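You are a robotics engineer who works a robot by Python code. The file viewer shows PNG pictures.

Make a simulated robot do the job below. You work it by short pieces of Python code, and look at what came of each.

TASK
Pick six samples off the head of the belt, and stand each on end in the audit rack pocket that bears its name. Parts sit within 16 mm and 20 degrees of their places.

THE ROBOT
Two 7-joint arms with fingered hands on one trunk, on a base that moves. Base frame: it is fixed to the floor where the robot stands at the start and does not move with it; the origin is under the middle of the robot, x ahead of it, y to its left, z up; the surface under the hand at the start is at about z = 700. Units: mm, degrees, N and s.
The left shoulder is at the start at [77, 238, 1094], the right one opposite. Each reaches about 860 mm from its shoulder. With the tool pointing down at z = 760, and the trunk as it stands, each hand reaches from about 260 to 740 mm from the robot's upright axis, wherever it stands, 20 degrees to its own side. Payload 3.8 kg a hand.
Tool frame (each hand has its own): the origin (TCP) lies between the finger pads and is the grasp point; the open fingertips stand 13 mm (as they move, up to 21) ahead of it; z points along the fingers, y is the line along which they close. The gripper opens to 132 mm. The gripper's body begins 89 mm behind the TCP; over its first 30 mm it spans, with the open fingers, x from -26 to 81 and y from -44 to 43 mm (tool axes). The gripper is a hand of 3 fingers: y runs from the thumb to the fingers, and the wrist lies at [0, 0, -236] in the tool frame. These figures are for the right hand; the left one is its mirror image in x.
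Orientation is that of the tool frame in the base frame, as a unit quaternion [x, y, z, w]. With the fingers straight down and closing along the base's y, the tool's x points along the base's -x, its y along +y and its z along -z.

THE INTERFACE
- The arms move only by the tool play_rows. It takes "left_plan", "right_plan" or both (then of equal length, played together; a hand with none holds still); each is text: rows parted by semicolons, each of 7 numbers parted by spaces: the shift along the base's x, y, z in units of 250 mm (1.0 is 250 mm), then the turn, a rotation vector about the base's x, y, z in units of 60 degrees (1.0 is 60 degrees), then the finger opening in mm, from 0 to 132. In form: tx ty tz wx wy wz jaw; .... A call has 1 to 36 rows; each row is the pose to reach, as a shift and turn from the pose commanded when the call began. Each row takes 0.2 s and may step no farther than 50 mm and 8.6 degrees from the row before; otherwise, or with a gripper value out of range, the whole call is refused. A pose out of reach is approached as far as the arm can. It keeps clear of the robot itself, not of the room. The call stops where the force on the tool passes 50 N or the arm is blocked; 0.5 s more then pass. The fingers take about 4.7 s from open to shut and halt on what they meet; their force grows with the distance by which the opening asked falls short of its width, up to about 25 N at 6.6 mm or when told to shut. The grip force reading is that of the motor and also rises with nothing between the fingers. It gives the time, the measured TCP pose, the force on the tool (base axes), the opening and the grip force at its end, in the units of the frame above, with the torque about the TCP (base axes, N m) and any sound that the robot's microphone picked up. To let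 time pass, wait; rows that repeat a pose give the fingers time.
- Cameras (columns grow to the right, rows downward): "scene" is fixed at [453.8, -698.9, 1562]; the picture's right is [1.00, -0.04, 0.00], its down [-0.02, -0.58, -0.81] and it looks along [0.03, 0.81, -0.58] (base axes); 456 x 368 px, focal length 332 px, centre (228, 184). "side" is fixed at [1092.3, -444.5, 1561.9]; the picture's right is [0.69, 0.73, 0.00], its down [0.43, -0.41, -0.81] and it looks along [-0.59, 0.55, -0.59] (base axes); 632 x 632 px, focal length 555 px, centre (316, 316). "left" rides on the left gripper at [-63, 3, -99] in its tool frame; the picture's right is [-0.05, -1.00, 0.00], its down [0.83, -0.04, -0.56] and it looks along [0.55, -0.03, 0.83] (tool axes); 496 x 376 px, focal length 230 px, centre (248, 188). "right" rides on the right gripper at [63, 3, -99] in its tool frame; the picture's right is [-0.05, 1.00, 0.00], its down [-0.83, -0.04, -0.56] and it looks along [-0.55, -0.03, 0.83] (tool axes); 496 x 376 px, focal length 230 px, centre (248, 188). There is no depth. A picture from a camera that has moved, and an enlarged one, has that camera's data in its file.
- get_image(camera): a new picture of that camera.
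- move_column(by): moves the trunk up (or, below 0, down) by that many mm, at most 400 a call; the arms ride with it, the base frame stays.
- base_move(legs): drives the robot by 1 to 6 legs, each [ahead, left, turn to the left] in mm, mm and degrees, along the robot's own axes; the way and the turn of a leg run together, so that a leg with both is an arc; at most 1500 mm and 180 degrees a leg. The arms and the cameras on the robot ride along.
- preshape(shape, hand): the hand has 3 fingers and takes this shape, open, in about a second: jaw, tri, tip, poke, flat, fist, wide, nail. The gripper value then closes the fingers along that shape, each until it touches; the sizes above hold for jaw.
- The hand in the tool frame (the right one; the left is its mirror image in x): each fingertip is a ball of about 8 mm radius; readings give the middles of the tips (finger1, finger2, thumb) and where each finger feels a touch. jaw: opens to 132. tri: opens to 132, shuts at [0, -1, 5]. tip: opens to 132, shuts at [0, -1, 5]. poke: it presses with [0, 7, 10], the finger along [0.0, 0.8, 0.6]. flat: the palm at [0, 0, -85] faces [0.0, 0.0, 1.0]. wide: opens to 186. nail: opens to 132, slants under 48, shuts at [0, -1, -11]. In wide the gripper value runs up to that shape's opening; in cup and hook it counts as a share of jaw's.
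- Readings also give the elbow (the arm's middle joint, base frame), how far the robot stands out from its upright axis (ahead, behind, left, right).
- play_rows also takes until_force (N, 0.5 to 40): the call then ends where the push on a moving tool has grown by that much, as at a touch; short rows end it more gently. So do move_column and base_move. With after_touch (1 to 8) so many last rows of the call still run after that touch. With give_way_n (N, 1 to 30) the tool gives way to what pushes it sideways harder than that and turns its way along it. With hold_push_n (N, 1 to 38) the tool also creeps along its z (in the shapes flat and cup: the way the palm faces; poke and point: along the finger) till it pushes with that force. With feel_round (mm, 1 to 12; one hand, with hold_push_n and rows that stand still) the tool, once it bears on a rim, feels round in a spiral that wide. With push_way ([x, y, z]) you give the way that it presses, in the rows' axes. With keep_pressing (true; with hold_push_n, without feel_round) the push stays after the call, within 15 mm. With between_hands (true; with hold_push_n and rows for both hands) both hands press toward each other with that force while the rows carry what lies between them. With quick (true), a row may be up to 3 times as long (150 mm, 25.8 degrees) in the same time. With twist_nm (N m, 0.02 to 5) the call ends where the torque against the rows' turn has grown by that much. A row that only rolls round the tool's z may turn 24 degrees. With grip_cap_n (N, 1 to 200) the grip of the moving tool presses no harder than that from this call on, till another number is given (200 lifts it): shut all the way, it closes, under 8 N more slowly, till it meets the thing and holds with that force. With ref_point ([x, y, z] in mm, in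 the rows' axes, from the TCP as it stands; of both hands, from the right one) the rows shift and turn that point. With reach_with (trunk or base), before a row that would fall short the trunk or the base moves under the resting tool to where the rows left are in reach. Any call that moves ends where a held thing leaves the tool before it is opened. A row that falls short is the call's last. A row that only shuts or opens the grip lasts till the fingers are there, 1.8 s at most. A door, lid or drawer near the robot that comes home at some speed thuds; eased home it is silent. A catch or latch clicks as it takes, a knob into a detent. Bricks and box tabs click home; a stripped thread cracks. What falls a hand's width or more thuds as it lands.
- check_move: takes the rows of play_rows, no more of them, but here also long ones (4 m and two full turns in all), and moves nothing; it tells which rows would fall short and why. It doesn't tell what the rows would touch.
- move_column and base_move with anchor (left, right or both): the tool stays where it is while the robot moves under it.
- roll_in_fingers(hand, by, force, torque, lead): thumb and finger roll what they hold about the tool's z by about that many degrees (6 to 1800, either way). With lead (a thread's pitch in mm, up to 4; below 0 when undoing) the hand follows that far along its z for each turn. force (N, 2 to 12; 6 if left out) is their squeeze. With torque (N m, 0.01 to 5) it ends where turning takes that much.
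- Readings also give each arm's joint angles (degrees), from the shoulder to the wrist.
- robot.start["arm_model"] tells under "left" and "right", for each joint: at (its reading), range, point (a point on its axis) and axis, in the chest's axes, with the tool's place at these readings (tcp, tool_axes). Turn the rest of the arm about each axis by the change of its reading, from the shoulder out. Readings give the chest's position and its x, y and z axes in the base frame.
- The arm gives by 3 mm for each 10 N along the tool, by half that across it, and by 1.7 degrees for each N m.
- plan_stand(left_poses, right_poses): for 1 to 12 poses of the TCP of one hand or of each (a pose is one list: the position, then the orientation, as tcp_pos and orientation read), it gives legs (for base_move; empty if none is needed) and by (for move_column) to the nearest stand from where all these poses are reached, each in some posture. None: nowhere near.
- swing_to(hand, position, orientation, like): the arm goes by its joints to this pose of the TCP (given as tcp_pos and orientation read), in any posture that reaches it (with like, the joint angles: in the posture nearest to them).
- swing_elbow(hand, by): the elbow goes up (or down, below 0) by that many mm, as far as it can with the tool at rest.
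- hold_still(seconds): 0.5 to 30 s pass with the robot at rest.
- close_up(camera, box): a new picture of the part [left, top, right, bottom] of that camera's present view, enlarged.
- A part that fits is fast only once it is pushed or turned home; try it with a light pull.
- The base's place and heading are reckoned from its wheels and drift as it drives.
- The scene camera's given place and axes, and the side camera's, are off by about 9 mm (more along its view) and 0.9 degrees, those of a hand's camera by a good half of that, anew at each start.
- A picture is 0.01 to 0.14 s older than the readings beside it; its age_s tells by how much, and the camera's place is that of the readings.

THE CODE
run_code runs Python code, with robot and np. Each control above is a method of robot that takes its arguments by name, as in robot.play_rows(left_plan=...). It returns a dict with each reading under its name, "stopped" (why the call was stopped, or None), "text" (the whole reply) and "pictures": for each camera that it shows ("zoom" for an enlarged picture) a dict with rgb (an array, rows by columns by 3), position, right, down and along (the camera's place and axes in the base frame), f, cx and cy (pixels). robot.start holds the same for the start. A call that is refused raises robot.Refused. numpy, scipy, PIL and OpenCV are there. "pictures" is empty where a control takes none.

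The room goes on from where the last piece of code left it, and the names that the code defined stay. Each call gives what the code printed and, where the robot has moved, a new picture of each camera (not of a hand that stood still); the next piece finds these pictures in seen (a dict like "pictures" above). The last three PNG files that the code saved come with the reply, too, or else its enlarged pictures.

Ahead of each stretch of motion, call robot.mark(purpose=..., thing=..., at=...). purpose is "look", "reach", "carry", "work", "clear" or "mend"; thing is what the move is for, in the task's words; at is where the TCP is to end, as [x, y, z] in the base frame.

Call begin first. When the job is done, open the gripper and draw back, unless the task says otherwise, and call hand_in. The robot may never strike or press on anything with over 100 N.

Request:
begin()

```text
The code runs in /workdir/runs/start0.
time_s: 0.0
left_tcp_pos: [430.5, 336.8, 987.8]
left_orientation: [0.0, 1.0, 0.0, 0.0]
left_ft_force: [-0.1, -0.8, 0.3]
left_wrist_torque: [-0.01, 0.03, 0.01]
left_finger_gap: 132.0
left_grasp_force: 0.0
left_shape: jaw
left_fingertips: [[-12.2, 74.4, 5.1], [11.8, 73.5, 4.9], [-0.1, -75.5, 4.3]]
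left_joint angles: [75.9, 87.8, -26.0, 113.8, -77.8, 108.9, -41.4]
left_elbow: [225.2, 528.6, 1123.7]
right_tcp_pos: [440.0, -13.9, 987.7]
right_orientation: [0.0, 1.0, 0.0, 0.0]
right_ft_force: [0.5, -0.5, 0.3]
right_wrist_torque: [-0.04, 0.03, 0.02]
right_finger_gap: 131.7
right_grasp_force: 0.0
right_shape: jaw
right_fingertips: [[11.9, 73.5, 4.2], [-12.5, 74.3, 4.9], [-0.2, -74.7, 3.6]]
right_joint angles: [110.3, 39.2, -53.5, 102.0, 95.7, -109.4, -2.1]
right_elbow: [396.7, -294.0, 1119.2]
trunk travel left (down, up): [-396.0, 86.0]
robot x, y, heading: [4.6, 0.4, -0.1]
stands out: [518.0, 280.0, 597.0, 355.0]
chest position: [35.3, -0.4, 1096.4]
chest axes: [[0.9111, 0.0, -0.4122], [0.0, 1.0, 0.0], [0.4122, 0.0, 0.9111]]
at 0 s; pictures: scene, right, left, side
```

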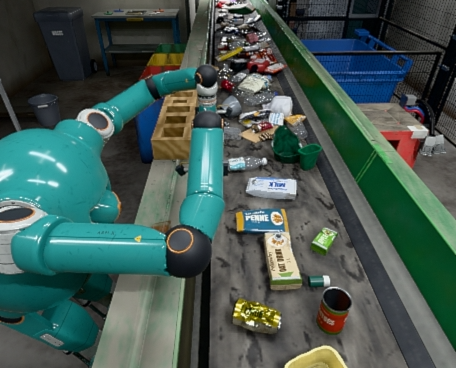

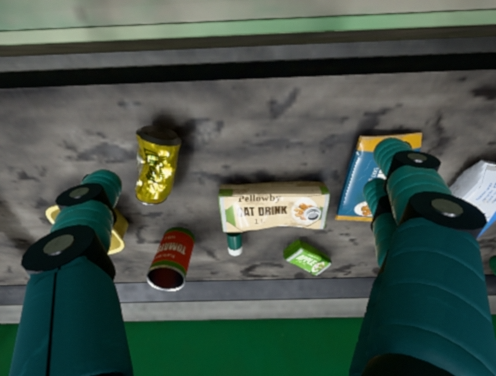

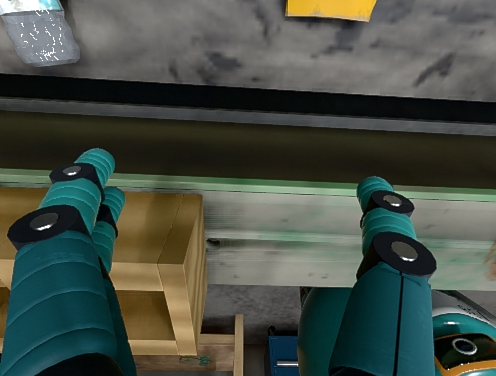

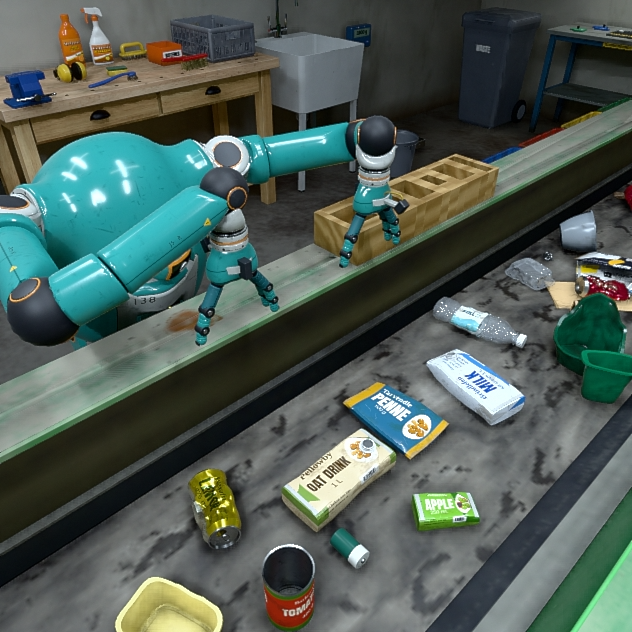

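```python
from PIL import Image
import pprint
print(robot.start.keys())
for k,v in robot.start['pictures'].items():
    print(k,{a:(b if a!='rgb' else b.shape) for a,b in v.items()})
pprint.pprint(robot.start['arm_model'])
r=robot.close_up(camera='side',box=[300,130,520,290])
r=robot.close_up(camera='scene',box=[135,80,225,170])
r=robot.close_up(camera='left',box=[0,150,280,376])
```

```text
dict_keys(['stopped', 'text', 'time_s', 'left_tcp_pos', 'left_orientation', 'left_ft_force', 'left_wrist_torque', 'left_finger_gap', 'left_grasp_force', 'left_shape', 'left_fingertips', 'left_joint angles', 'left_elbow', 'right_tcp_pos', 'right_orientation', 'right_ft_force', 'right_wrist_torque', 'right_finger_gap', 'right_grasp_force', 'right_shape', 'right_fingertips', 'right_joint angles', 'right_elbow', 'trunk travel left (down, up)', 'robot x, y, heading', 'stands out', 'chest position', 'chest axes', 'pictures', 'arm_model'])
scene {'position': array([ 453.8, -698.9, 1562. ]), 'right': array([ 0.9992, -0.0399,  0.    ]), 'down': array([-0.0233, -0.5824, -0.8126]), 'along': array([ 0.0324,  0.8119, -0.5828]), 'f': 331.6, 'cx': 228.0, 'cy': 184.0, 'age_s': 0.03, 'rgb': (368, 456, 3)}
right {'position': array([ 376.8,  -11. , 1085.5]), 'right': array([5.130e-02, 9.986e-01, 9.000e-04]), 'down': array([ 0.8306, -0.0431,  0.5552]), 'along': array([ 0.5545, -0.0277, -0.8318]), 'f': 229.7, 'cx': 248.0, 'cy': 188.0, 'age_s': 0.053, 'rgb': (376, 496, 3)}
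left {'position': array([ 493.9,  339.4, 1086.2]), 'right': array([ 0.0521, -0.9986, -0.0011]), 'down': array([-0.8314, -0.044 ,  0.554 ]), 'along': array([-0.5532, -0.0278, -0.8326]), 'f': 229.7, 'cx': 248.0, 'cy': 188.0, 'age_s': 0.033, 'rgb': (376, 496, 3)}
side {'position': array([1092.3, -444.5, 1561.9]), 'right': array([0.6869, 0.7268, 0.    ]), 'down': array([ 0.4302, -0.4066, -0.806 ]), 'along': array([-0.5858,  0.5536, -0.5919]), 'f': 555.0, 'cx': 316.0, 'cy': 316.0, 'age_s': 0.051, 'rgb': (632, 632, 3)}
{'left': {'at': [75.95, 87.84, -26.02, 113.81, -77.83, 108.89, -41.44],
          'axis': [[0.0, -0.9553, -0.2955],
                   [0.2428, -0.2867, 0.9267],
                   [-0.3214, -0.9252, -0.202],
                   [0.716, -0.0978, -0.6912],
                   [-0.4372, 0.7091, -0.5532],
                   [0.6829, 0.662, 0.3088],
                   [-0.4121, 0.0002, 0.9111]],
          'point': [[20.0, 173.9, 0.0],
                    [39.8, 238.3, 14.8],
                    [70.9, 327.8, 34.3],
                    [161.7, 525.8, 100.4],
                    [219.5, 478.9, 166.8],
                    [308.0, 335.4, 278.8],
                    [330.6, 335.4, 228.7]],
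          'range': [[-66.0, 170.0],
                    [-23.0, 147.0],
                    [-147.0, 147.0],
                    [2.0, 144.0],
                    [-164.0, 164.0],
                    [-115.0, 115.0],
                    [-172.0, 172.0]],
          'slides': [False, False, False, False, False, False, False],
          'tcp': [405.4, 335.4, 63.4],
          'tool_axes': [[-0.9111, -0.0003, -0.4121],
                        [-0.0002, 1.0, -0.0003],
                        [0.4121, -0.0002, -0.9111]]},
 'right': {'at': [110.3, 39.23, -53.45, 101.97, 95.68, -109.44, -2.11],
           'axis': [[0.0, -0.9553, 0.2955],
                    [0.3469, -0.2772, -0.896],
                    [0.8694, -0.2634, 0.4181],
                    [-0.4882, -0.3276, 0.8089],
                    [-0.1058, 0.9423, 0.3178],
                    [0.9104, -0.0368, 0.4122],
                    [0.4125, 0.0003, -0.911]],
           'point': [[20.0, -173.9, 0.0],
                     [39.1, -234.8, 26.2],
                     [123.2, -260.3, 66.7],
                     [321.7, -292.9, 173.3],
                     [337.2, -205.2, 218.2],
                     [315.8, -14.5, 282.5],
                     [338.5, -14.5, 232.4]],
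           'range': [[-66.0, 170.0],
                     [-23.0, 147.0],
                     [-147.0, 147.0],
                     [2.0, 144.0],
                     [-164.0, 164.0],
                     [-115.0, 115.0],
                     [-172.0, 172.0]],
           'slides': [False, False, False, False, False, False, False],
           'tcp': [413.3, -14.5, 67.2],
           'tool_axes': [[-0.911, 0.0, -0.4125],
                         [-0.0001, 1.0, 0.0003],
                         [0.4125, 0.0003, -0.911]]}}
at 0 s; pictures: 002_zoom.png, 003_zoom.png, 004_zoom.png
```

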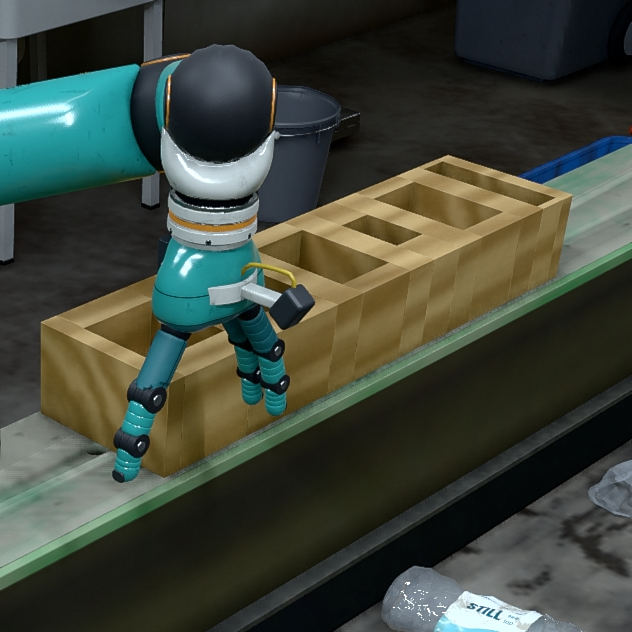

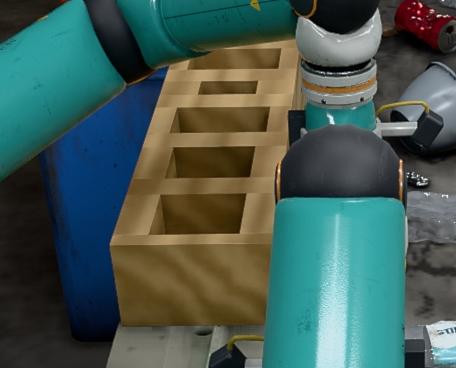

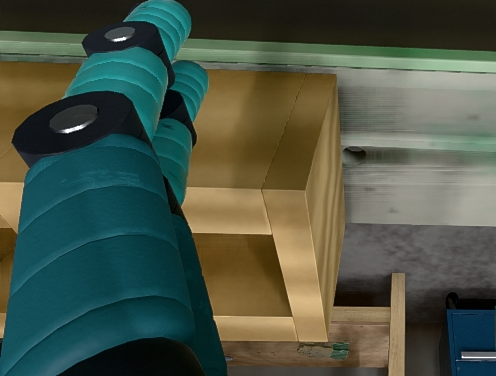

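```python
Z={}
def zoom(cam,box,name=None):
    r=robot.close_up(camera=cam,box=list(box))
    p=r['pictures']['zoom']
    if name: Z[name]=p
    return p
p=zoom('side',[400,130,510,240],'s_rackfar')
print({a:(b if a!='rgb' else b.shape) for a,b in p.items()})
zoom('side',[330,270,560,500],'s_a')
zoom('side',[170,400,402,632],'s_b')
```

```text
{'position': array([1092.3, -444.5, 1561.9]), 'right': array([0.6869, 0.7268, 0.    ]), 'down': array([ 0.4302, -0.4066, -0.806 ]), 'along': array([-0.5858,  0.5536, -0.5919]), 'f': 3188.8, 'cx': -482.6, 'cy': 1068.7, 'age_s': 0.051, 'rgb': (632, 632, 3)}
at 0 s; pictures: 005_zoom.png, 006_zoom.png, 007_zoom.png
```

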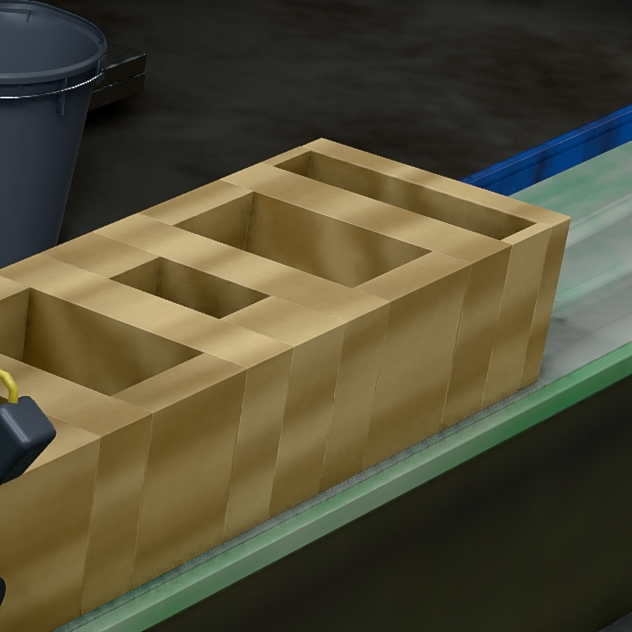

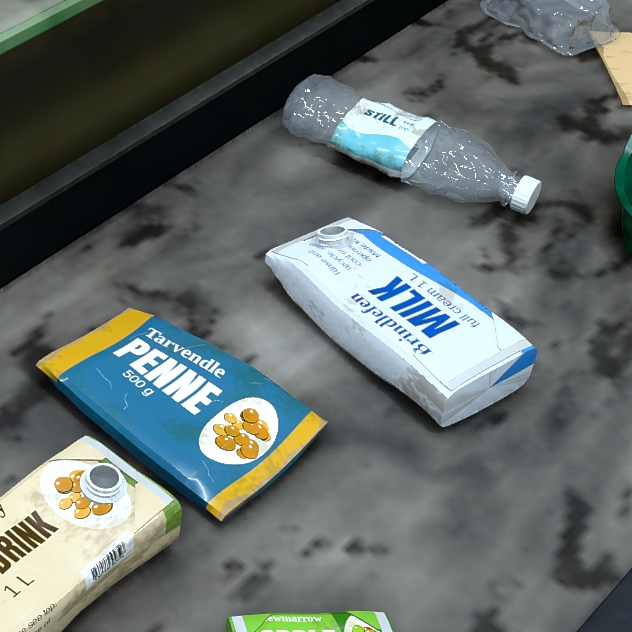

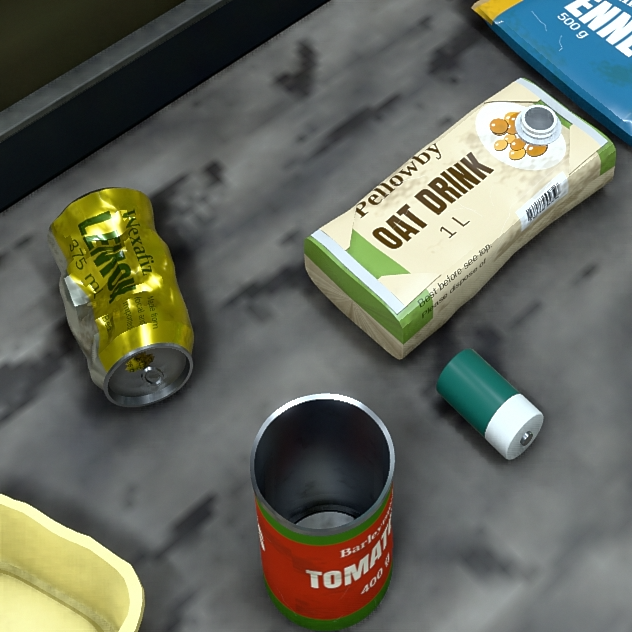

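```python
import cv2
from scipy.spatial.transform import Rotation as Rot
def ray(p,u,v):
    d=np.array(p['along'])+np.array(p['right'])*(u-p['cx'])/p['f']+np.array(p['down'])*(v-p['cy'])/p['f']
    return np.array(p['position'],float),d/np.linalg.norm(d)
def onz(p,u,v,z):
    o,d=ray(p,u,v); return o+d*(z-o[2])/d[2]
def tri(*obs):
    A=np.zeros((3,3));b=np.zeros(3);rs=[]
    for p,u,v in obs:
        o,d=ray(p,u,v);M=np.eye(3)-np.outer(d,d);A+=M;b+=M@o;rs.append((o,M))
    x=np.linalg.solve(A,b)
    return x,[round(float(np.linalg.norm(M@(x-o))),1) for o,M in rs]
def proj(p,X):
    X=np.array(X,float)-np.array(p['position'])
    z=X@np.array(p['along'])
    return np.stack([p['cx']+p['f']*(X@np.array(p['right']))/z,p['cy']+p['f']*(X@np.array(p['down']))/z],-1)
np.set_printoptions(precision=1,suppress=True)
S0=robot.start['pictures']
zoom('scene',[140,85,216,165],'c_rack')
zoom('scene',[215,140,315,240],'c_a')
zoom('scene',[225,215,365,345],'c_b')
for k in ['c_rack','c_a','c_b']: print({a:(b if a!='rgb' else b.shape) for a,b in Z[k].items()})
```

```text
{'position': array([ 453.8, -698.9, 1562. ]), 'right': array([ 1., -0.,  0.]), 'down': array([-0. , -0.6, -0.8]), 'along': array([ 0. ,  0.8, -0.6]), 'f': 1525.6, 'cx': 458.0, 'cy': 455.4, 'age_s': 0.03, 'rgb': (368, 456, 3)}
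{'position': array([ 453.8, -698.9, 1562. ]), 'right': array([ 1., -0.,  0.]), 'down': array([-0. , -0.6, -0.8]), 'along': array([ 0. ,  0.8, -0.6]), 'f': 1220.4, 'cx': 91.8, 'cy': 161.9, 'age_s': 0.03, 'rgb': (368, 456, 3)}
{'position': array([ 453.8, -698.9, 1562. ]), 'right': array([ 1., -0.,  0.]), 'down': array([-0. , -0.6, -0.8]), 'along': array([ 0. ,  0.8, -0.6]), 'f': 938.8, 'cx': 38.3, 'cy': -87.8, 'age_s': 0.03, 'rgb': (368, 456, 3)}
at 0 s; pictures: 008_zoom.png, 009_zoom.png, 010_zoom.png
```

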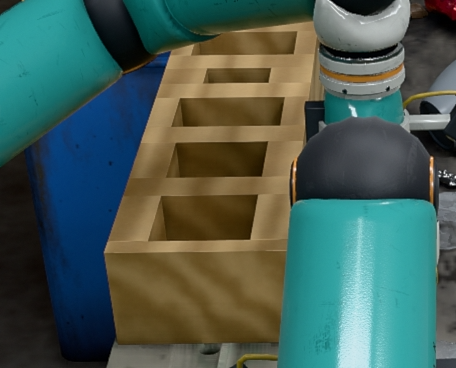

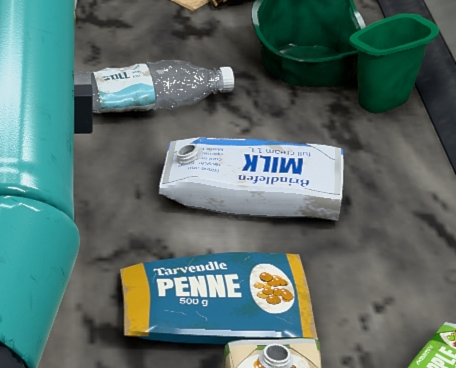

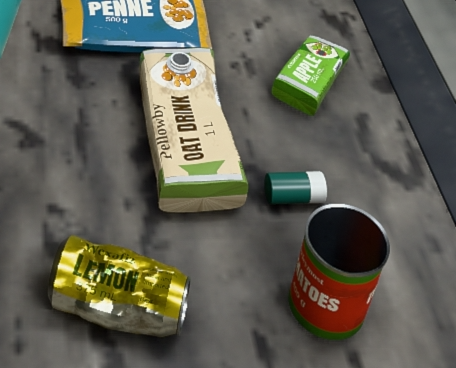

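```python
zoom('right',[110,110,270,300],'r_a')
zoom('right',[205,160,355,285],'r_b')
zoom('right',[320,110,496,250],'r_c')
```

```text
at 0 s; pictures: 011_zoom.png, 012_zoom.png, 013_zoom.png
```

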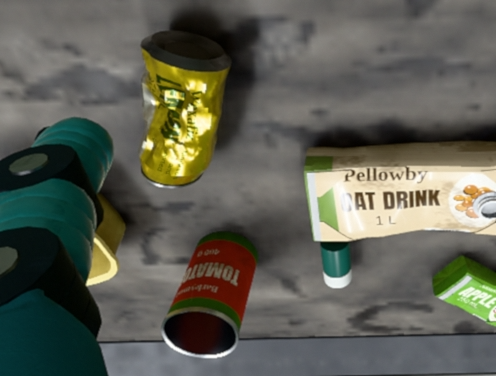

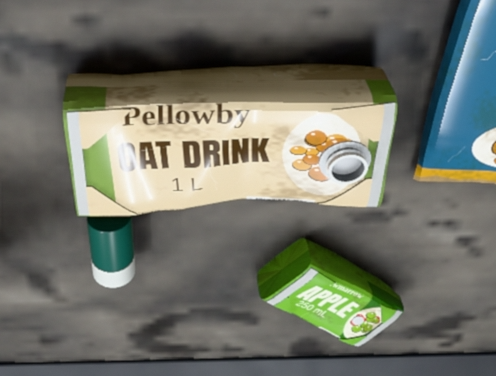

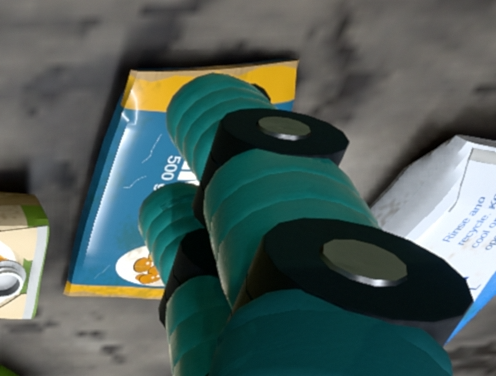

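```python
zoom('side',[300,130,520,290],'s_rack')
zoom('left',[0,150,280,376],'l_rack')
def show(n,*obs):
    x,e=tri(*[(Z[k] if k in Z else S0[k],u,v) for k,u,v in obs]); print(n,x,e); return x
show('rack near -x top',('s_rack',41,322),('c_rack',105,252),('l_rack',329,341))
show('rack near -x bot',('s_rack',41,412),('c_rack',116,343))
show('rack near +x top',('s_rack',170,380),('l_rack',305,190))
show('rack near +x bot',('s_rack',165,476),('l_rack',337,74))
show('penne c1',('s_a',37,364),('c_a',124,335),('r_c',132,70))
show('penne c2',('s_a',130,308),('c_a',120,268),('r_c',298,61))
show('penne c3',('s_a',327,422),('c_a',299,254))
show('penne c4',('s_a',221,520),('c_a',318,339),('r_c',65,294))
show('oat spout',('s_b',538,119),('c_b',179,59),('r_b',347,166))
show('milk spout',('s_a',331,230),('c_a',186,150))
show('bottle cap',('s_a',530,195),('c_a',233,79))
show('tin top',('s_b',323,463),('c_b',348,240),('r_a',201,333))
for n,u,v in [('far -x',322,138),('far +x',571,218),('p6a',309,151),('p6b',539,224),('p6c',503,240),('p6d',274,166),('p5a',253,192),('p5b',435,252),('p5c',354,288),('p5d',174,225),('p4a',160,257),('p4b',272,296),('p4c',221,318),('p4d',110,278),('p3a',29,288),('p3b',205,353),('p3c',113,393)]:
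    print(n,onz(Z['s_rackfar'],u,v,920),onz(Z['s_rackfar'],u,v,930))
```

```text
rack near -x top [219.5 377.  988.1] [3.0, 5.3, 2.6]
rack near -x bot [217.6 377.5 905.6] [4.2, 4.2]
rack near +x top [362.5 376.5 986.2] [0.8, 0.8]
rack near +x bot [360.5 377.8 900.1] [0.3, 0.3]
penne c1 [523.6 169.8 725. ] [2.7, 4.7, 3.2]
penne c2 [526.1 275.5 718.1] [2.9, 6.1, 3.8]
penne c3 [713.6 283.5 727. ] [2.9, 2.9]
penne c4 [712.3 160.7 718.9] [2.8, 5.0, 3.0]
oat spout [655.8  96.4 766.4] [3.1, 4.9, 3.3]
milk spout [606.9 429.4 761.5] [3.5, 3.5]
bottle cap [686.  610.7 743. ] [2.7, 2.7]
tin top [ 760.4 -186.4  813.1] [2.2, 2.0, 2.3]
far -x [ 123.9 1095.5  920. ] [ 139.  1071.5  930. ]
far +x [ 285.6 1092.2  920. ] [ 298.2 1068.2  930. ]
p6a [ 130.9 1073.2  920. ] [ 145.9 1049.5  930. ]
p6b [ 278.6 1072.3  920. ] [ 291.2 1048.7  930. ]
p6c [ 277.8 1039.1  920. ] [ 290.5 1016.   930. ]
p6d [ 131.2 1039.9  920. ] [ 146.2 1016.8  930. ]
p5a [146.5 999.5 920. ] [161.2 977.  930. ]
p5b [262.5 999.1 920. ] [275.4 976.6 930. ]
p5c [261.1 928.3 920. ] [274.1 906.9 930. ]
p5d [146.  930.1 920. ] [160.8 908.6 930. ]
p4a [168.  889.2 920. ] [182.4 868.5 930. ]
p4b [238.5 889.4 920. ] [251.8 868.6 930. ]
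p4c [237.5 847.9 920. ] [250.9 827.8 930. ]
p4d [167.5 848.1 920. ] [181.9 828.  930. ]
p3a [147.2 807.8 920. ] [162.  788.2 930. ]
p3b [257.9 807.4 920. ] [270.9 787.9 930. ]
p3c [256.  737.6 920. ] [269.  719.2 930. ]
at 0 s; pictures: 014_zoom.png, 015_zoom.png
```

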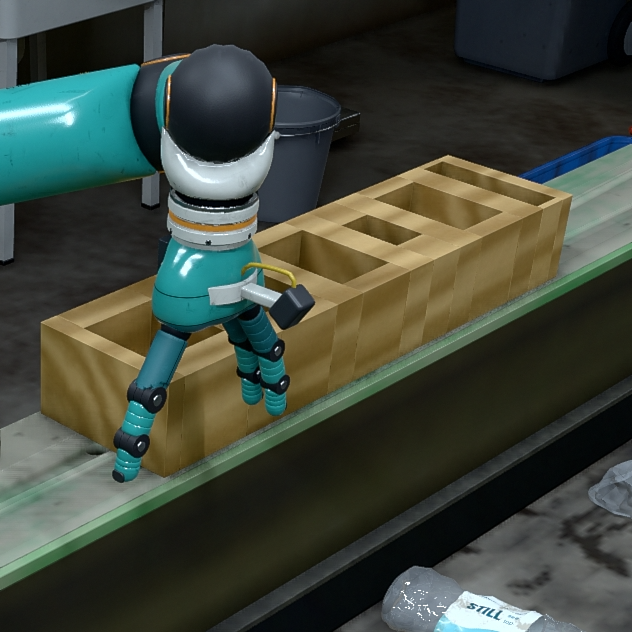

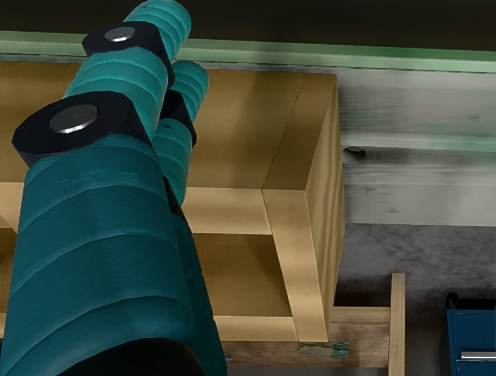

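```python
st=robot.start
def tips(r,h):
    R=Rot.from_quat(r[h+'_orientation']);return np.array(r[h+'_tcp_pos'])+R.apply(np.array(r[h+'_fingertips']))
def overlay(p,pts,fn,rad=None,lines=None):
    im=np.ascontiguousarray(p['rgb']).copy()
    for X in pts:
        u,v=proj(p,X)
        rr=3 if rad is None else rad*p['f']/((np.array(X)-p['position'])@p['along'])
        cv2.circle(im,(int(round(u*16)),int(round(v*16))),int(rr*16),(255,0,0),1,cv2.LINE_AA,4)
    for a,b in (lines or []):
        A=proj(p,a);B=proj(p,b)
        cv2.line(im,(int(A[0]*16),int(A[1]*16)),(int(B[0]*16),int(B[1]*16)),(255,0,255),1,cv2.LINE_AA,4)
    Image.fromarray(im).save(fn)
p=zoom('side',[330,200,410,280],'s_lt'); overlay(p,tips(st,'left'),'a.png',8); print(proj(p,tips(st,'left')))
p=zoom('side',[190,265,286,361],'s_rt'); overlay(p,tips(st,'right'),'b.png',8); print(proj(p,tips(st,'right')))
p=zoom('scene',[0,60,240,368],'c_robot'); overlay(p,[],'c.png')
print(onz(Z['c_rack'],62,358,0))
```

```text
[[533.  328.3]
 [463.8 298.2]
 [118.1 503.8]]
[[504.6 247.2]
 [563.8 285.3]
 [ 78.7 496.3]]
[-209.6 1829.6    0. ]
at 0 s; pictures: a.png, b.png, c.png
```

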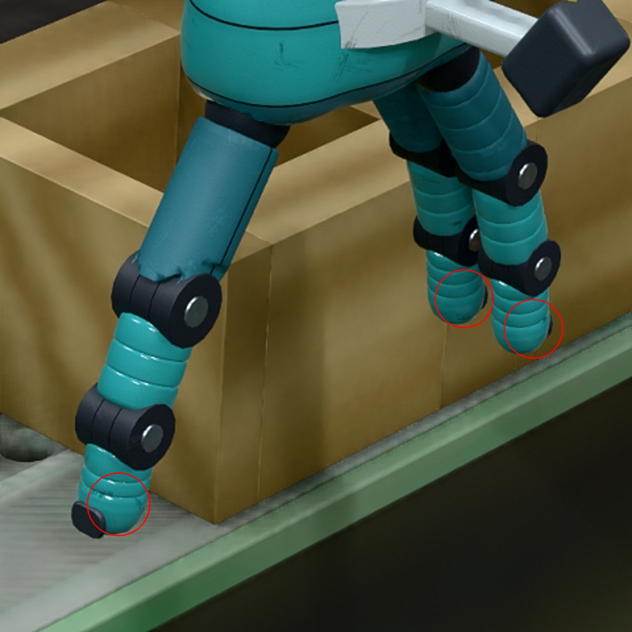

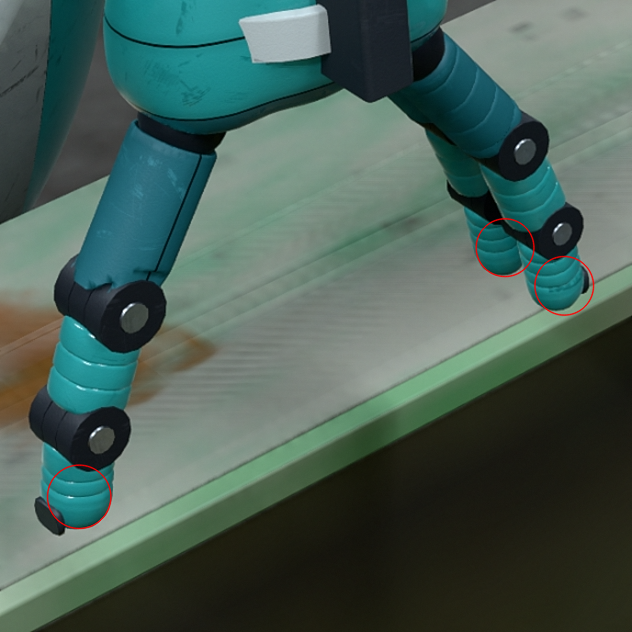

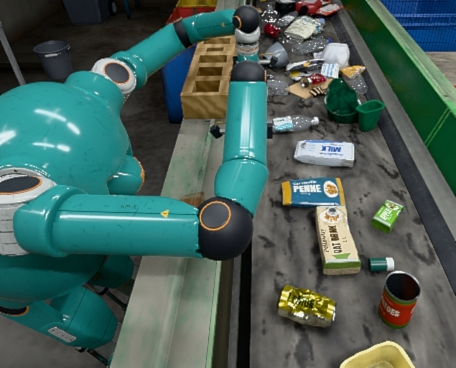

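```python
from scipy.optimize import least_squares
AM=robot.start['arm_model']
def chest(r): return np.array(r['chest position'],float),np.array(r['chest axes'],float).T
def rotm(a,t):
    K=np.array([[0,-a[2],a[1]],[a[2],0,-a[0]],[-a[1],a[0],0]]);return np.eye(3)+np.sin(t)*K+(1-np.cos(t))*K@K
_M={h:dict(at=np.array(AM[h]['at']),ax=[np.array(a)/np.linalg.norm(a) for a in AM[h]['axis']],pt=np.array(AM[h]['point']),rg=np.array(AM[h]['range']),tcp=np.array(AM[h]['tcp']),ta=np.array(AM[h]['tool_axes']).T) for h in AM}
def fk(h,q,ch):
    m=_M[h];R=np.eye(3);t=np.zeros(3);P=[]
    for i in range(7):
        P.append(R@m['pt'][i]+t)
        Ri=rotm(m['ax'][i],np.radians(q[i]-m['at'][i]));ti=m['pt'][i]-Ri@m['pt'][i]
        t=R@ti+t;R=R@Ri
    c,C=ch
    return c+C@(R@m['tcp']+t),C@R@m['ta'],[c+C@p for p in P]
def ik(h,p,R,q0,ch,w=0.02):
    m=_M[h];q0=np.clip(np.array(q0,float),m['rg'][:,0]+1.1,m['rg'][:,1]-1.1)
    def f(q):
        pp,RR,_=fk(h,q,ch)
        return np.r_[pp-p,300*Rot.from_matrix(RR@R.T).as_rotvec(),w*(q-q0)]
    s=least_squares(f,q0,bounds=(m['rg'][:,0]+1,m['rg'][:,1]-1),max_nfev=60)
    return s.x,np.linalg.norm(s.fun[:6])
def frame(z,x):
    z=np.array(z,float);z/=np.linalg.norm(z);x=np.array(x,float);x=x-z*(x@z);x/=np.linalg.norm(x)
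    return np.c_[x,np.cross(z,x),z]
def handcam(h,p,R):
    s=-1 if h=='left' else 1
    if h=='left': r,d,a=[-0.0521,-0.9986,0],[0.8314,-0.044,-0.554],[0.5532,-0.0278,0.8326]
    else: r,d,a=[-0.0513,0.9986,0],[-0.8306,-0.0431,-0.5552],[-0.5545,-0.0277,0.8318]
    return dict(position=np.array(p)+R@np.array([63*s,3,-98.5]),right=R@r,down=R@d,along=R@a,f=229.7,cx=248,cy=188)
last=robot.start
ch=chest(last)
for h in ['left','right']:
    p,R,P=fk(h,last[h+'_joint angles'],ch);print(p,P[1],P[3],P[5])
for n,u,v in [('far -x',322,138),('far +x',571,218),('p6a',309,151),('p6b',539,224),('p6c',503,240),('p6d',274,166),('p5a',253,192),('p5b',435,252),('p5c',354,288),('p5d',174,225),('p4a',160,257),('p4b',272,296),('p4c',221,318),('p4d',110,278),('p3a',29,288),('p3b',205,353),('p3c',113,393)]:
    print(n,onz(Z['s_rackfar'],u,v,986))
for n,u,v in [('p1',149,241),('p1',251,238),('p1',257,195),('p1',161,196),('p2',167,177),('p2',262,176),('p2',267,142),('p2',176,143),('p3',172,126),('p3',280,125),('p3',284,97),('p3',180,98)]:
    print(n,onz(Z['c_rack'],u,v,986))
R0=Rot.from_quat([0,1,0,0]).as_matrix()
for yaw in [0,60,90,120,150,180,-90,-150]:
  for pit in [0,30,60]:
    R=Rot.from_euler('y',-pit,degrees=True).as_matrix()@Rot.from_euler('z',yaw,degrees=True).as_matrix()@R0
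    q,e=ik('left',np.array([150,600,1080.]),R,last['left_joint angles'],ch)
    print(yaw,pit,q,round(e,1),fk('left',q,ch)[2][3])
```

```text
[430.6 334.8 986.8] [  77.7  237.9 1093.5] [ 224.1  525.4 1121. ] [ 431.   335.  1223.2]
[439.2 -14.6 986.9] [  81.7 -235.2 1104.2] [ 399.9 -293.1 1121.6] [ 439.3  -14.6 1223.3]
far -x [223.5 937.1 986. ]
far +x [368.6 934.2 986. ]
p6a [229.8 917.1 986. ]
p6b [362.2 916.4 986. ]
p6c [361.5 886.5 986. ]
p6d [230.  887.3 986. ]
p5a [243.8 851.1 986. ]
p5b [347.8 850.6 986. ]
p5c [346.6 787.1 986. ]
p5d [243.3 788.7 986. ]
p4a [263.  752.1 986. ]
p4b [326.3 752.2 986. ]
p4c [325.4 715.  986. ]
p4d [262.6 715.2 986. ]
p3a [244.4 679.  986. ]
p3b [343.7 678.7 986. ]
p3c [342.  616.1 986. ]
p1 [248.9 409.6 986. ]
p1 [330.6 411.5 986. ]
p1 [330.2 489.9 986. ]
p1 [248.9 491.2 986. ]
p2 [249.7 528.4 986. ]
p2 [332.1 527.1 986. ]
p2 [332.  598.2 986. ]
p2 [249.7 599.4 986. ]
p3 [241.9 637.5 986. ]
p3 [341.8 635.8 986. ]
p3 [342.  702.2 986. ]
p3 [242.1 703.7 986. ]
0 0 [ 110.4  146.   -71.2   98.3  -69.6  114.  -107.4] 34.0 [ -63.7  507.  1200.8]
0 30 [ -32.9   56.2  109.1  109.8  -74.8  114.  -102.8] 0.0 [-125.6  512.4 1045.9]
0 60 [ 160.5  146.   -68.4   79.9  -80.   114.  -118.6] 148.1 [ -22.   536.5 1076.2]
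60 0 [110.4 146.  -71.2  98.3 -69.6 114.  -47.4] 34.0 [ -63.7  507.  1200.8]
60 30 [-32.9  56.2 109.1 109.8 -74.8 114.  -42.8] 0.0 [-125.6  512.4 1045.9]
60 60 [ -5.8  45.7 115.7 113.8 -77.3 114.  -47.6] 0.0 [-68.7 491.  920. ]
90 0 [110.4 146.  -71.2  98.3 -69.6 114.  -17.4] 34.0 [ -63.7  507.  1200.8]
90 30 [-32.9  56.2 109.1 109.8 -74.8 114.  -12.8] 0.0 [-125.5  512.4 1045.9]
90 60 [ -5.8  45.7 115.7 113.8 -77.3 114.  -17.6] 0.0 [-68.7 491.  920. ]
120 0 [110.4 146.  -71.2  98.3 -69.6 114.   12.6] 33.9 [ -63.7  507.  1200.8]
120 30 [-32.9  56.2 109.1 109.8 -74.8 114.   17.2] 0.0 [-125.5  512.4 1045.9]
120 60 [ -5.8  45.7 115.7 113.8 -77.3 114.   12.4] 0.0 [-68.7 491.  920.1]
150 0 [110.4 146.  -71.2  98.3 -69.7 114.   42.5] 33.9 [ -63.7  507.  1200.8]
150 30 [-32.9  56.2 109.1 109.8 -74.8 114.   47.1] 0.0 [-125.5  512.4 1045.9]
150 60 [ -5.8  45.7 115.7 113.8 -77.3 114.   42.4] 0.0 [-68.7 491.  920.1]
180 0 [110.4 146.  -71.2  98.3 -69.7 114.   72.5] 33.9 [ -63.7  507.  1200.8]
180 30 [-32.9  56.2 109.1 109.7 -74.8 114.   77.1] 0.0 [-125.5  512.4 1045.9]
180 60 [ -5.8  45.7 115.7 113.8 -77.3 114.   72.4] 0.0 [-68.7 491.  920.1]
-90 0 [ 117.9  146.   -70.8  115.5  -69.5  114.  -171. ] 89.5 [ -64.8  512.7 1180.9]
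-90 30 [ 142.3  146.   -70.9  112.4  -74.5  114.  -171. ] 122.6 [ -49.3  528.9 1116.6]
-90 60 [ 165.2  146.   -66.6  110.9  -78.9  114.  -171. ] 172.5 [ -13.4  537.7 1067.1]
-150 0 [ 125.3  130.6  -63.4  143.   -55.5  114.  -171. ] 259.8 [  15.2  540.3 1187.1]
-150 30 [ 143.   137.3  -56.8  143.   -58.4  114.  -171. ] 265.2 [ -14.6  540.2 1144.4]
-150 60 [ 159.4  143.2  -45.2  143.   -58.   114.  -171. ] 280.9 [ -25.2  537.3 1091.8]
at 0 s; pictures: none, as the robot has not moved
```

```python
from scipy.interpolate import PchipInterpolator, CubicSpline
from scipy.spatial.transform import Slerp, RotationSpline
def pose(h,r=None):
    r=r or last
    return np.array(r[h+'_tcp_pos'],float),Rot.from_quat(r[h+'_orientation']).as_matrix()
def Rz(a): return Rot.from_euler('z',a,degrees=True).as_matrix()
def Ry(a): return Rot.from_euler('y',a,degrees=True).as_matrix()
def Rx(a): return Rot.from_euler('x',a,degrees=True).as_matrix()
def ang(A,B): return np.degrees(Rot.from_matrix(A@B.T).magnitude())
def path(wps,v=42.,w=7.6,ease=True):
    """wps: list of (p,R,jaw), first is the present pose -> list of (p,R,jaw) rows"""
    P=np.array([x[0] for x in wps],float);Rs=Rot.from_matrix([x[1] for x in wps]);J=np.array([x[2] for x in wps],float)
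    d=[max(np.linalg.norm(P[i+1]-P[i])/v,ang(wps[i][1],wps[i+1][1])/w,0.05) for i in range(len(wps)-1)]
    T=np.r_[0,np.cumsum(d)]
    fp=PchipInterpolator(T,P);fr=Slerp(T,Rs)
    tt=np.linspace(0,T[-1],600);pp=fp(tt);rr=fr(tt)
    ds=np.maximum(np.linalg.norm(np.diff(pp,axis=0),axis=1)/v,np.degrees((rr[1:]*rr[:-1].inv()).magnitude())/w)+1e-9
    s=np.r_[0,np.cumsum(ds)];L=s[-1]
    n=1
    while True:
        wt=np.ones(n)
        if ease and n>=3: wt[0]=0.5;wt[-1]=0.4
        if ease and n>=6: wt[-2]=0.75
        if wt.sum()>=L: break
        n+=1
    sk=np.cumsum(wt)/wt.sum()*L
    tk=np.clip(np.interp(sk,s,tt),0,T[-1])
    return [(fp(t),fr(t).as_matrix(),float(np.interp(t,T,J))) for t in tk]
def text(rows,p0,R0_):
    out=[]
    for p,R,j in rows:
        t=(p-p0)/250;wv=np.degrees(Rot.from_matrix(R@R0_.T).as_rotvec())/60
        out.append(' '.join('%.5f'%x for x in np.r_[t,wv])+' %.1f'%j)
    return '; '.join(out)
JAW={'left':132.,'right':132.}
def brief(r,h):
    p,R=pose(h,r)
    print('t',r['time_s'],'stopped:',r['stopped'],'| pos',p,'z',np.round(R[:,2],3).tolist(),'x',np.round(R[:,0],3).tolist(),'| F',r[h+'_ft_force'],'T',r[h+'_wrist_torque'],'gap',r[h+'_finger_gap'],'grip',r[h+'_grasp_force'])
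    print('  q',r[h+'_joint angles'],'elbow',r[h+'_elbow'],'chest',r['chest position'],'base',r['robot x, y, heading'])
    for k in r:
        if k not in robot.start: print('  ',k,r[k])
def mk(h,wps,**kw):
    p0,R0_=pose(h)
    return path([(p0,R0_,JAW[h])]+list(wps),**kw)
def check(h,rows):
    p0,R0_=pose(h)
    r=robot.check_move(**{h+'_plan':text(rows,p0,R0_)});print(len(rows),'rows:',r['text'])
def play(h,rows,**kw):
    global last
    p0,R0_=pose(h)
    r=robot.play_rows(**{h+'_plan':text(rows,p0,R0_)},**kw)
    last=r;JAW[h]=rows[-1][2];brief(r,h);return r
def sim(h,rows,q=None,ch=None,every=1):
    q=np.array(q if q is not None else last[h+'_joint angles']);ch=ch or chest(last)
    for i,(p,R,j) in enumerate(rows):
        q,e=ik(h,p,R,q,ch)
        if i%every==0 or i==len(rows)-1 or e>1: print(i,p,q,round(e,1),'elb',fk(h,q,ch)[2][3])
    return q
wA=[(np.array([415,365,1032.]),Rz(18)@R0,132),(np.array([292,540,1045.]),Rz(90)@R0,132)]
wB=[(np.array([135,670,1030.]),Ry(-12)@Rz(170)@R0,132)]
rows=mk('left',wA+wB);check('left',rows);sim('left',rows,every=2)
```

```text
24 rows: left hand would fall short: row 19, 20, 21, 22, 23, 24 (row 19: joint 2, 6 at its end (1 is at the shoulder); short by 14.0 mm and 5.0 degrees; another posture of the arm reaches the last pose; with reach_with the robot looks for a place from which the rows are in reach)
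left fingertips at the last pose, as now bent (base frame): [[112.0, 598.0, 1019.0], [135.0, 594.0, 1024.0], [148.0, 742.0, 1028.0]]
0 [427.8 342.1 999.4] [ 76.6  89.3 -25.3 113.  -76.4 109.8 -38.8] 0.0 elb [ 218.8  527.2 1128.4]
2 [ 414.1  366.6 1032.3] [ 77.6  95.2 -23.7 111.1 -71.9 111.3 -27.9] 0.0 elb [ 195.2  533.9 1152.3]
4 [ 394.2  399.2 1037.6] [ 72.2 106.8 -24.2 111.2 -66.9 104.4 -21.2] 0.0 elb [ 144.5  540.  1188.6]
6 [ 369.2  438.  1041.2] [ 70.8 120.9 -32.4 111.1 -60.7  95.3 -18.2] 0.0 elb [  87.3  528.4 1235.8]
8 [ 341.2  478.5 1043.6] [ 71.9 131.1 -41.9 110.3 -56.8  90.  -14.9] 0.0 elb [  44.4  511.1 1263.8]
10 [ 312.3  516.6 1044.8] [ 72.5 138.3 -49.7 108.6 -54.4  86.9 -10.4] 0.0 elb [  14.   494.7 1279.9]
12 [ 284.3  548.2 1045. ] [ 72.7 143.7 -56.5 106.7 -52.1  84.4  -4.9] 0.0 elb [  -8.6  480.1 1290.2]
14 [ 256.3  576.3 1044.2] [ 82.4 146.  -65.8 104.7 -54.5  86.3   4.2] 0.0 elb [ -36.4  482.8 1272.1]
16 [ 227.6  602.8 1042.3] [109.  146.  -77.5 102.7 -66.5  98.6  19. ] 0.0 elb [ -62.8  507.3 1201.5]
18 [ 198.2  627.2 1039.5] [134.6 146.  -84.9  97.8 -79.9 114.   31.3] 11.4 elb [ -53.5  526.5 1130.6]
19 [ 183.3  638.6 1037.6] [133.5 146.  -84.5  94.  -80.5 114.   34.8] 21.5 elb [ -54.6  525.8 1133.4]
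20 [ 168.1  649.3 1035.5] [132.7 146.  -84.2  90.  -81.3 114.   38.1] 31.2 elb [ -55.4  525.2 1135.7]
21 [ 152.8  659.3 1033.1] [132.  146.  -84.   85.9 -82.3 114.   41.3] 40.3 elb [ -56.   524.8 1137.6]
22 [ 141.2  666.4 1031.1] [131.6 146.  -83.8  82.7 -83.1 114.   43.5] 46.9 elb [ -56.4  524.5 1138.7]
23 [ 135.  670. 1030.] [131.4 146.  -83.7  81.  -83.5 114.   44.7] 50.3 elb [ -56.5  524.4 1139.2]
at 0 s; pictures: scene, side
```

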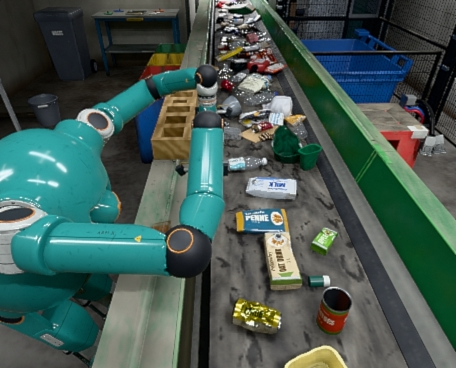

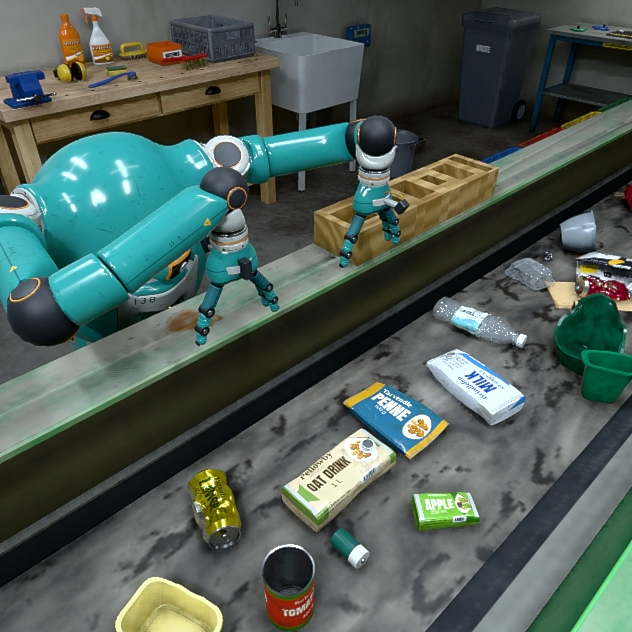

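```python
q0=np.array(last['left_joint angles']);ch=chest(last)
labs=np.array([[221,y,945] for y in [435,545,648,734,819,902]],float)
rng=np.random.default_rng(0);res=[]
rg=_M['left']['rg']
for i in range(40000):
    q=q0+rng.normal(size=7)*np.array([30,25,30,20,40,30,50])+np.array([-20,15,0,0,0,-30,30])
    if np.any(q<rg[:,0]+10) or np.any(q>rg[:,1]-10): continue
    p,R,P=fk('left',q,ch)
    if not(1030<p[2]<1250 and p[0]<230 and p[1]>450): continue
    c=handcam('left',p,R)
    if c['position'][0]>150: continue
    if min((p+R@[0,84,13])[2],(p+R@[0,-84,13])[2])<1015: continue
    if np.any((labs-c['position'])@c['along']<30): continue
    uv=proj(c,labs)
    if np.any(uv<10) or np.any(uv[:,0]>486) or np.any(uv[:,1]>366): continue
    occ=((uv[:,1]>140)&((uv[:,0]<145)|(uv[:,0]>325))).sum()
    d=c['position']-labs;dist=np.linalg.norm(d,axis=1);sc=(d[:,0]/dist/dist*1380).min()
    res.append((np.linalg.norm((q-q0)*[1,1,1,1,.7,.7,.4]),sc,occ,q,p,R,c['position'],P[3]))
res.sort(key=lambda x:x[0]-60*x[1]+15*x[2])
for x in res[:12]: print(round(x[0]),round(x[1],2),x[2],x[3],x[4],np.round(x[5][:,2],2).tolist(),np.round(x[5][:,0],2).tolist(),x[6],x[7])
```

```text
at 0 s; pictures: none, as the robot has not moved
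```

```python
from scipy.optimize import minimize
def relu(x): return np.maximum(x,0)
def lookcost(q,target=1.0,full=False):
    p,R,P=fk('left',q,ch);c=handcam('left',p,R)
    X=labs-c['position'];dist=np.linalg.norm(X,axis=1)
    ah=np.degrees(np.arctan2(X@c['right'],X@c['along']));av=np.degrees(np.arctan2(X@c['down'],X@c['along']))
    sc=-X[:,0]/dist**2*1380
    low=min((p+R@[0,84,13])[2],(p+R@[0,-84,13])[2])
    r=np.r_[0.01*(q-q0)*[1,1,1,1,.7,.7,.4],0.3*relu(abs(ah)-43),0.3*relu(abs(av+23)-12),15*relu(target-sc),0.3*relu(1020-low)]
    if full: return p,R,P,c,sc,ah,av
    return r
for target in [0.7,1.0,1.4]:
    best=[]
    for i in range(12):
        qi=np.clip(q0+rng.normal(size=7)*40,rg[:,0]+11,rg[:,1]-11)
        s=least_squares(lookcost,qi,bounds=(rg[:,0]+8,rg[:,1]-8),args=(target,),max_nfev=150)
        best.append((s.cost,s.x))
    best.sort(key=lambda x:x[0])
    for cst,q in best[:3]:
        p,R,P,c,sc,ah,av=lookcost(q,target,True)
        print(target,round(cst,2),q,'tcp',p,'z',np.round(R[:,2],2).tolist(),'x',np.round(R[:,0],2).tolist(),'cam',c['position'],'elb',P[3],'wr',P[5],sc)
```

```text
0.7 0.11 [ 68.  130.4 -30.7 123.1 -65.8 107.  -78.7] tcp [ 278.8  474.9 1055.2] z [-0.21, 0.34, -0.92] x [-0.94, 0.19, 0.28] cam [ 359.6  432.6 1128.4] elb [  51.5  508.  1269.6] wr [ 328.6  395.3 1272.1] [3.6 2.9 1.9 1.3 0.9 0.7]
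0.7 0.11 [ 68.  130.4 -30.7 123.1 -65.8 107.  -78.7] tcp [ 278.8  474.9 1055.2] z [-0.21, 0.34, -0.92] x [-0.94, 0.19, 0.28] cam [ 359.6  432.6 1128.4] elb [  51.5  508.  1269.6] wr [ 328.6  395.3 1272.1] [3.6 2.9 1.9 1.3 0.9 0.7]
0.7 0.11 [ 68.  130.4 -30.7 123.1 -65.8 107.  -78.7] tcp [ 278.8  474.9 1055.2] z [-0.21, 0.34, -0.92] x [-0.94, 0.19, 0.28] cam [ 359.6  432.6 1128.4] elb [  51.5  508.  1269.6] wr [ 328.6  395.3 1272.1] [3.6 2.9 1.9 1.3 0.9 0.7]
1.0 0.12 [ 64.9 129.9 -36.6 111.6 -74.8 107.  -94.4] tcp [ 290.9  551.3 1055.6] z [-0.27, 0.37, -0.89] x [-0.91, 0.2, 0.36] cam [ 375.4  504.3 1121.4] elb [  58.4  509.7 1267.6] wr [ 353.8  462.8 1265.6] [3.6 3.8 2.8 2.  1.4 1. ]
1.0 0.12 [ 64.9 129.9 -36.6 111.6 -74.8 107.  -94.4] tcp [ 290.9  551.3 1055.6] z [-0.27, 0.37, -0.89] x [-0.91, 0.2, 0.36] cam [ 375.4  504.3 1121.4] elb [  58.4  509.7 1267.6] wr [ 353.8  462.8 1265.6] [3.6 3.8 2.8 2.  1.4 1. ]
1.0 0.12 [ 64.9 129.9 -36.6 111.6 -74.8 107.  -94.4] tcp [ 290.9  551.3 1055.6] z [-0.27, 0.37, -0.89] x [-0.91, 0.2, 0.36] cam [ 375.4  504.3 1121.4] elb [  58.4  509.7 1267.6] wr [ 353.8  462.8 1265.6] [3.6 3.8 2.8 2.  1.4 1. ]
1.4 0.16 [  58.4  127.8  -39.1   92.   -69.7  107.  -105.1] tcp [ 291.   603.2 1050.2] z [-0.33, 0.17, -0.93] x [-0.93, 0.12, 0.36] cam [ 382.7  581.1 1119.3] elb [  74.8  513.6 1262. ] wr [ 370.   561.8 1269.2] [2.9 3.9 3.7 2.8 2.  1.4]
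1.4 0.16 [  58.4  127.8  -39.1   92.   -69.7  107.  -105.1] tcp [ 291.   603.2 1050.2] z [-0.33, 0.18, -0.93] x [-0.93, 0.12, 0.36] cam [ 382.7  581.1 1119.3] elb [  74.8  513.6 1262. ] wr [ 370.   561.8 1269.2] [2.9 3.9 3.7 2.8 2.  1.4]
1.4 0.16 [  58.4  127.8  -39.1   92.   -69.7  107.  -105.1] tcp [ 291.   603.2 1050.2] z [-0.33, 0.17, -0.93] x [-0.93, 0.12, 0.36] cam [ 382.7  581.1 1119.3] elb [  74.8  513.6 1262. ] wr [ 370.   561.8 1269.2] [2.9 3.9 3.7 2.8 2.  1.4]
at 0 s; pictures: none, as the robot has not moved
```

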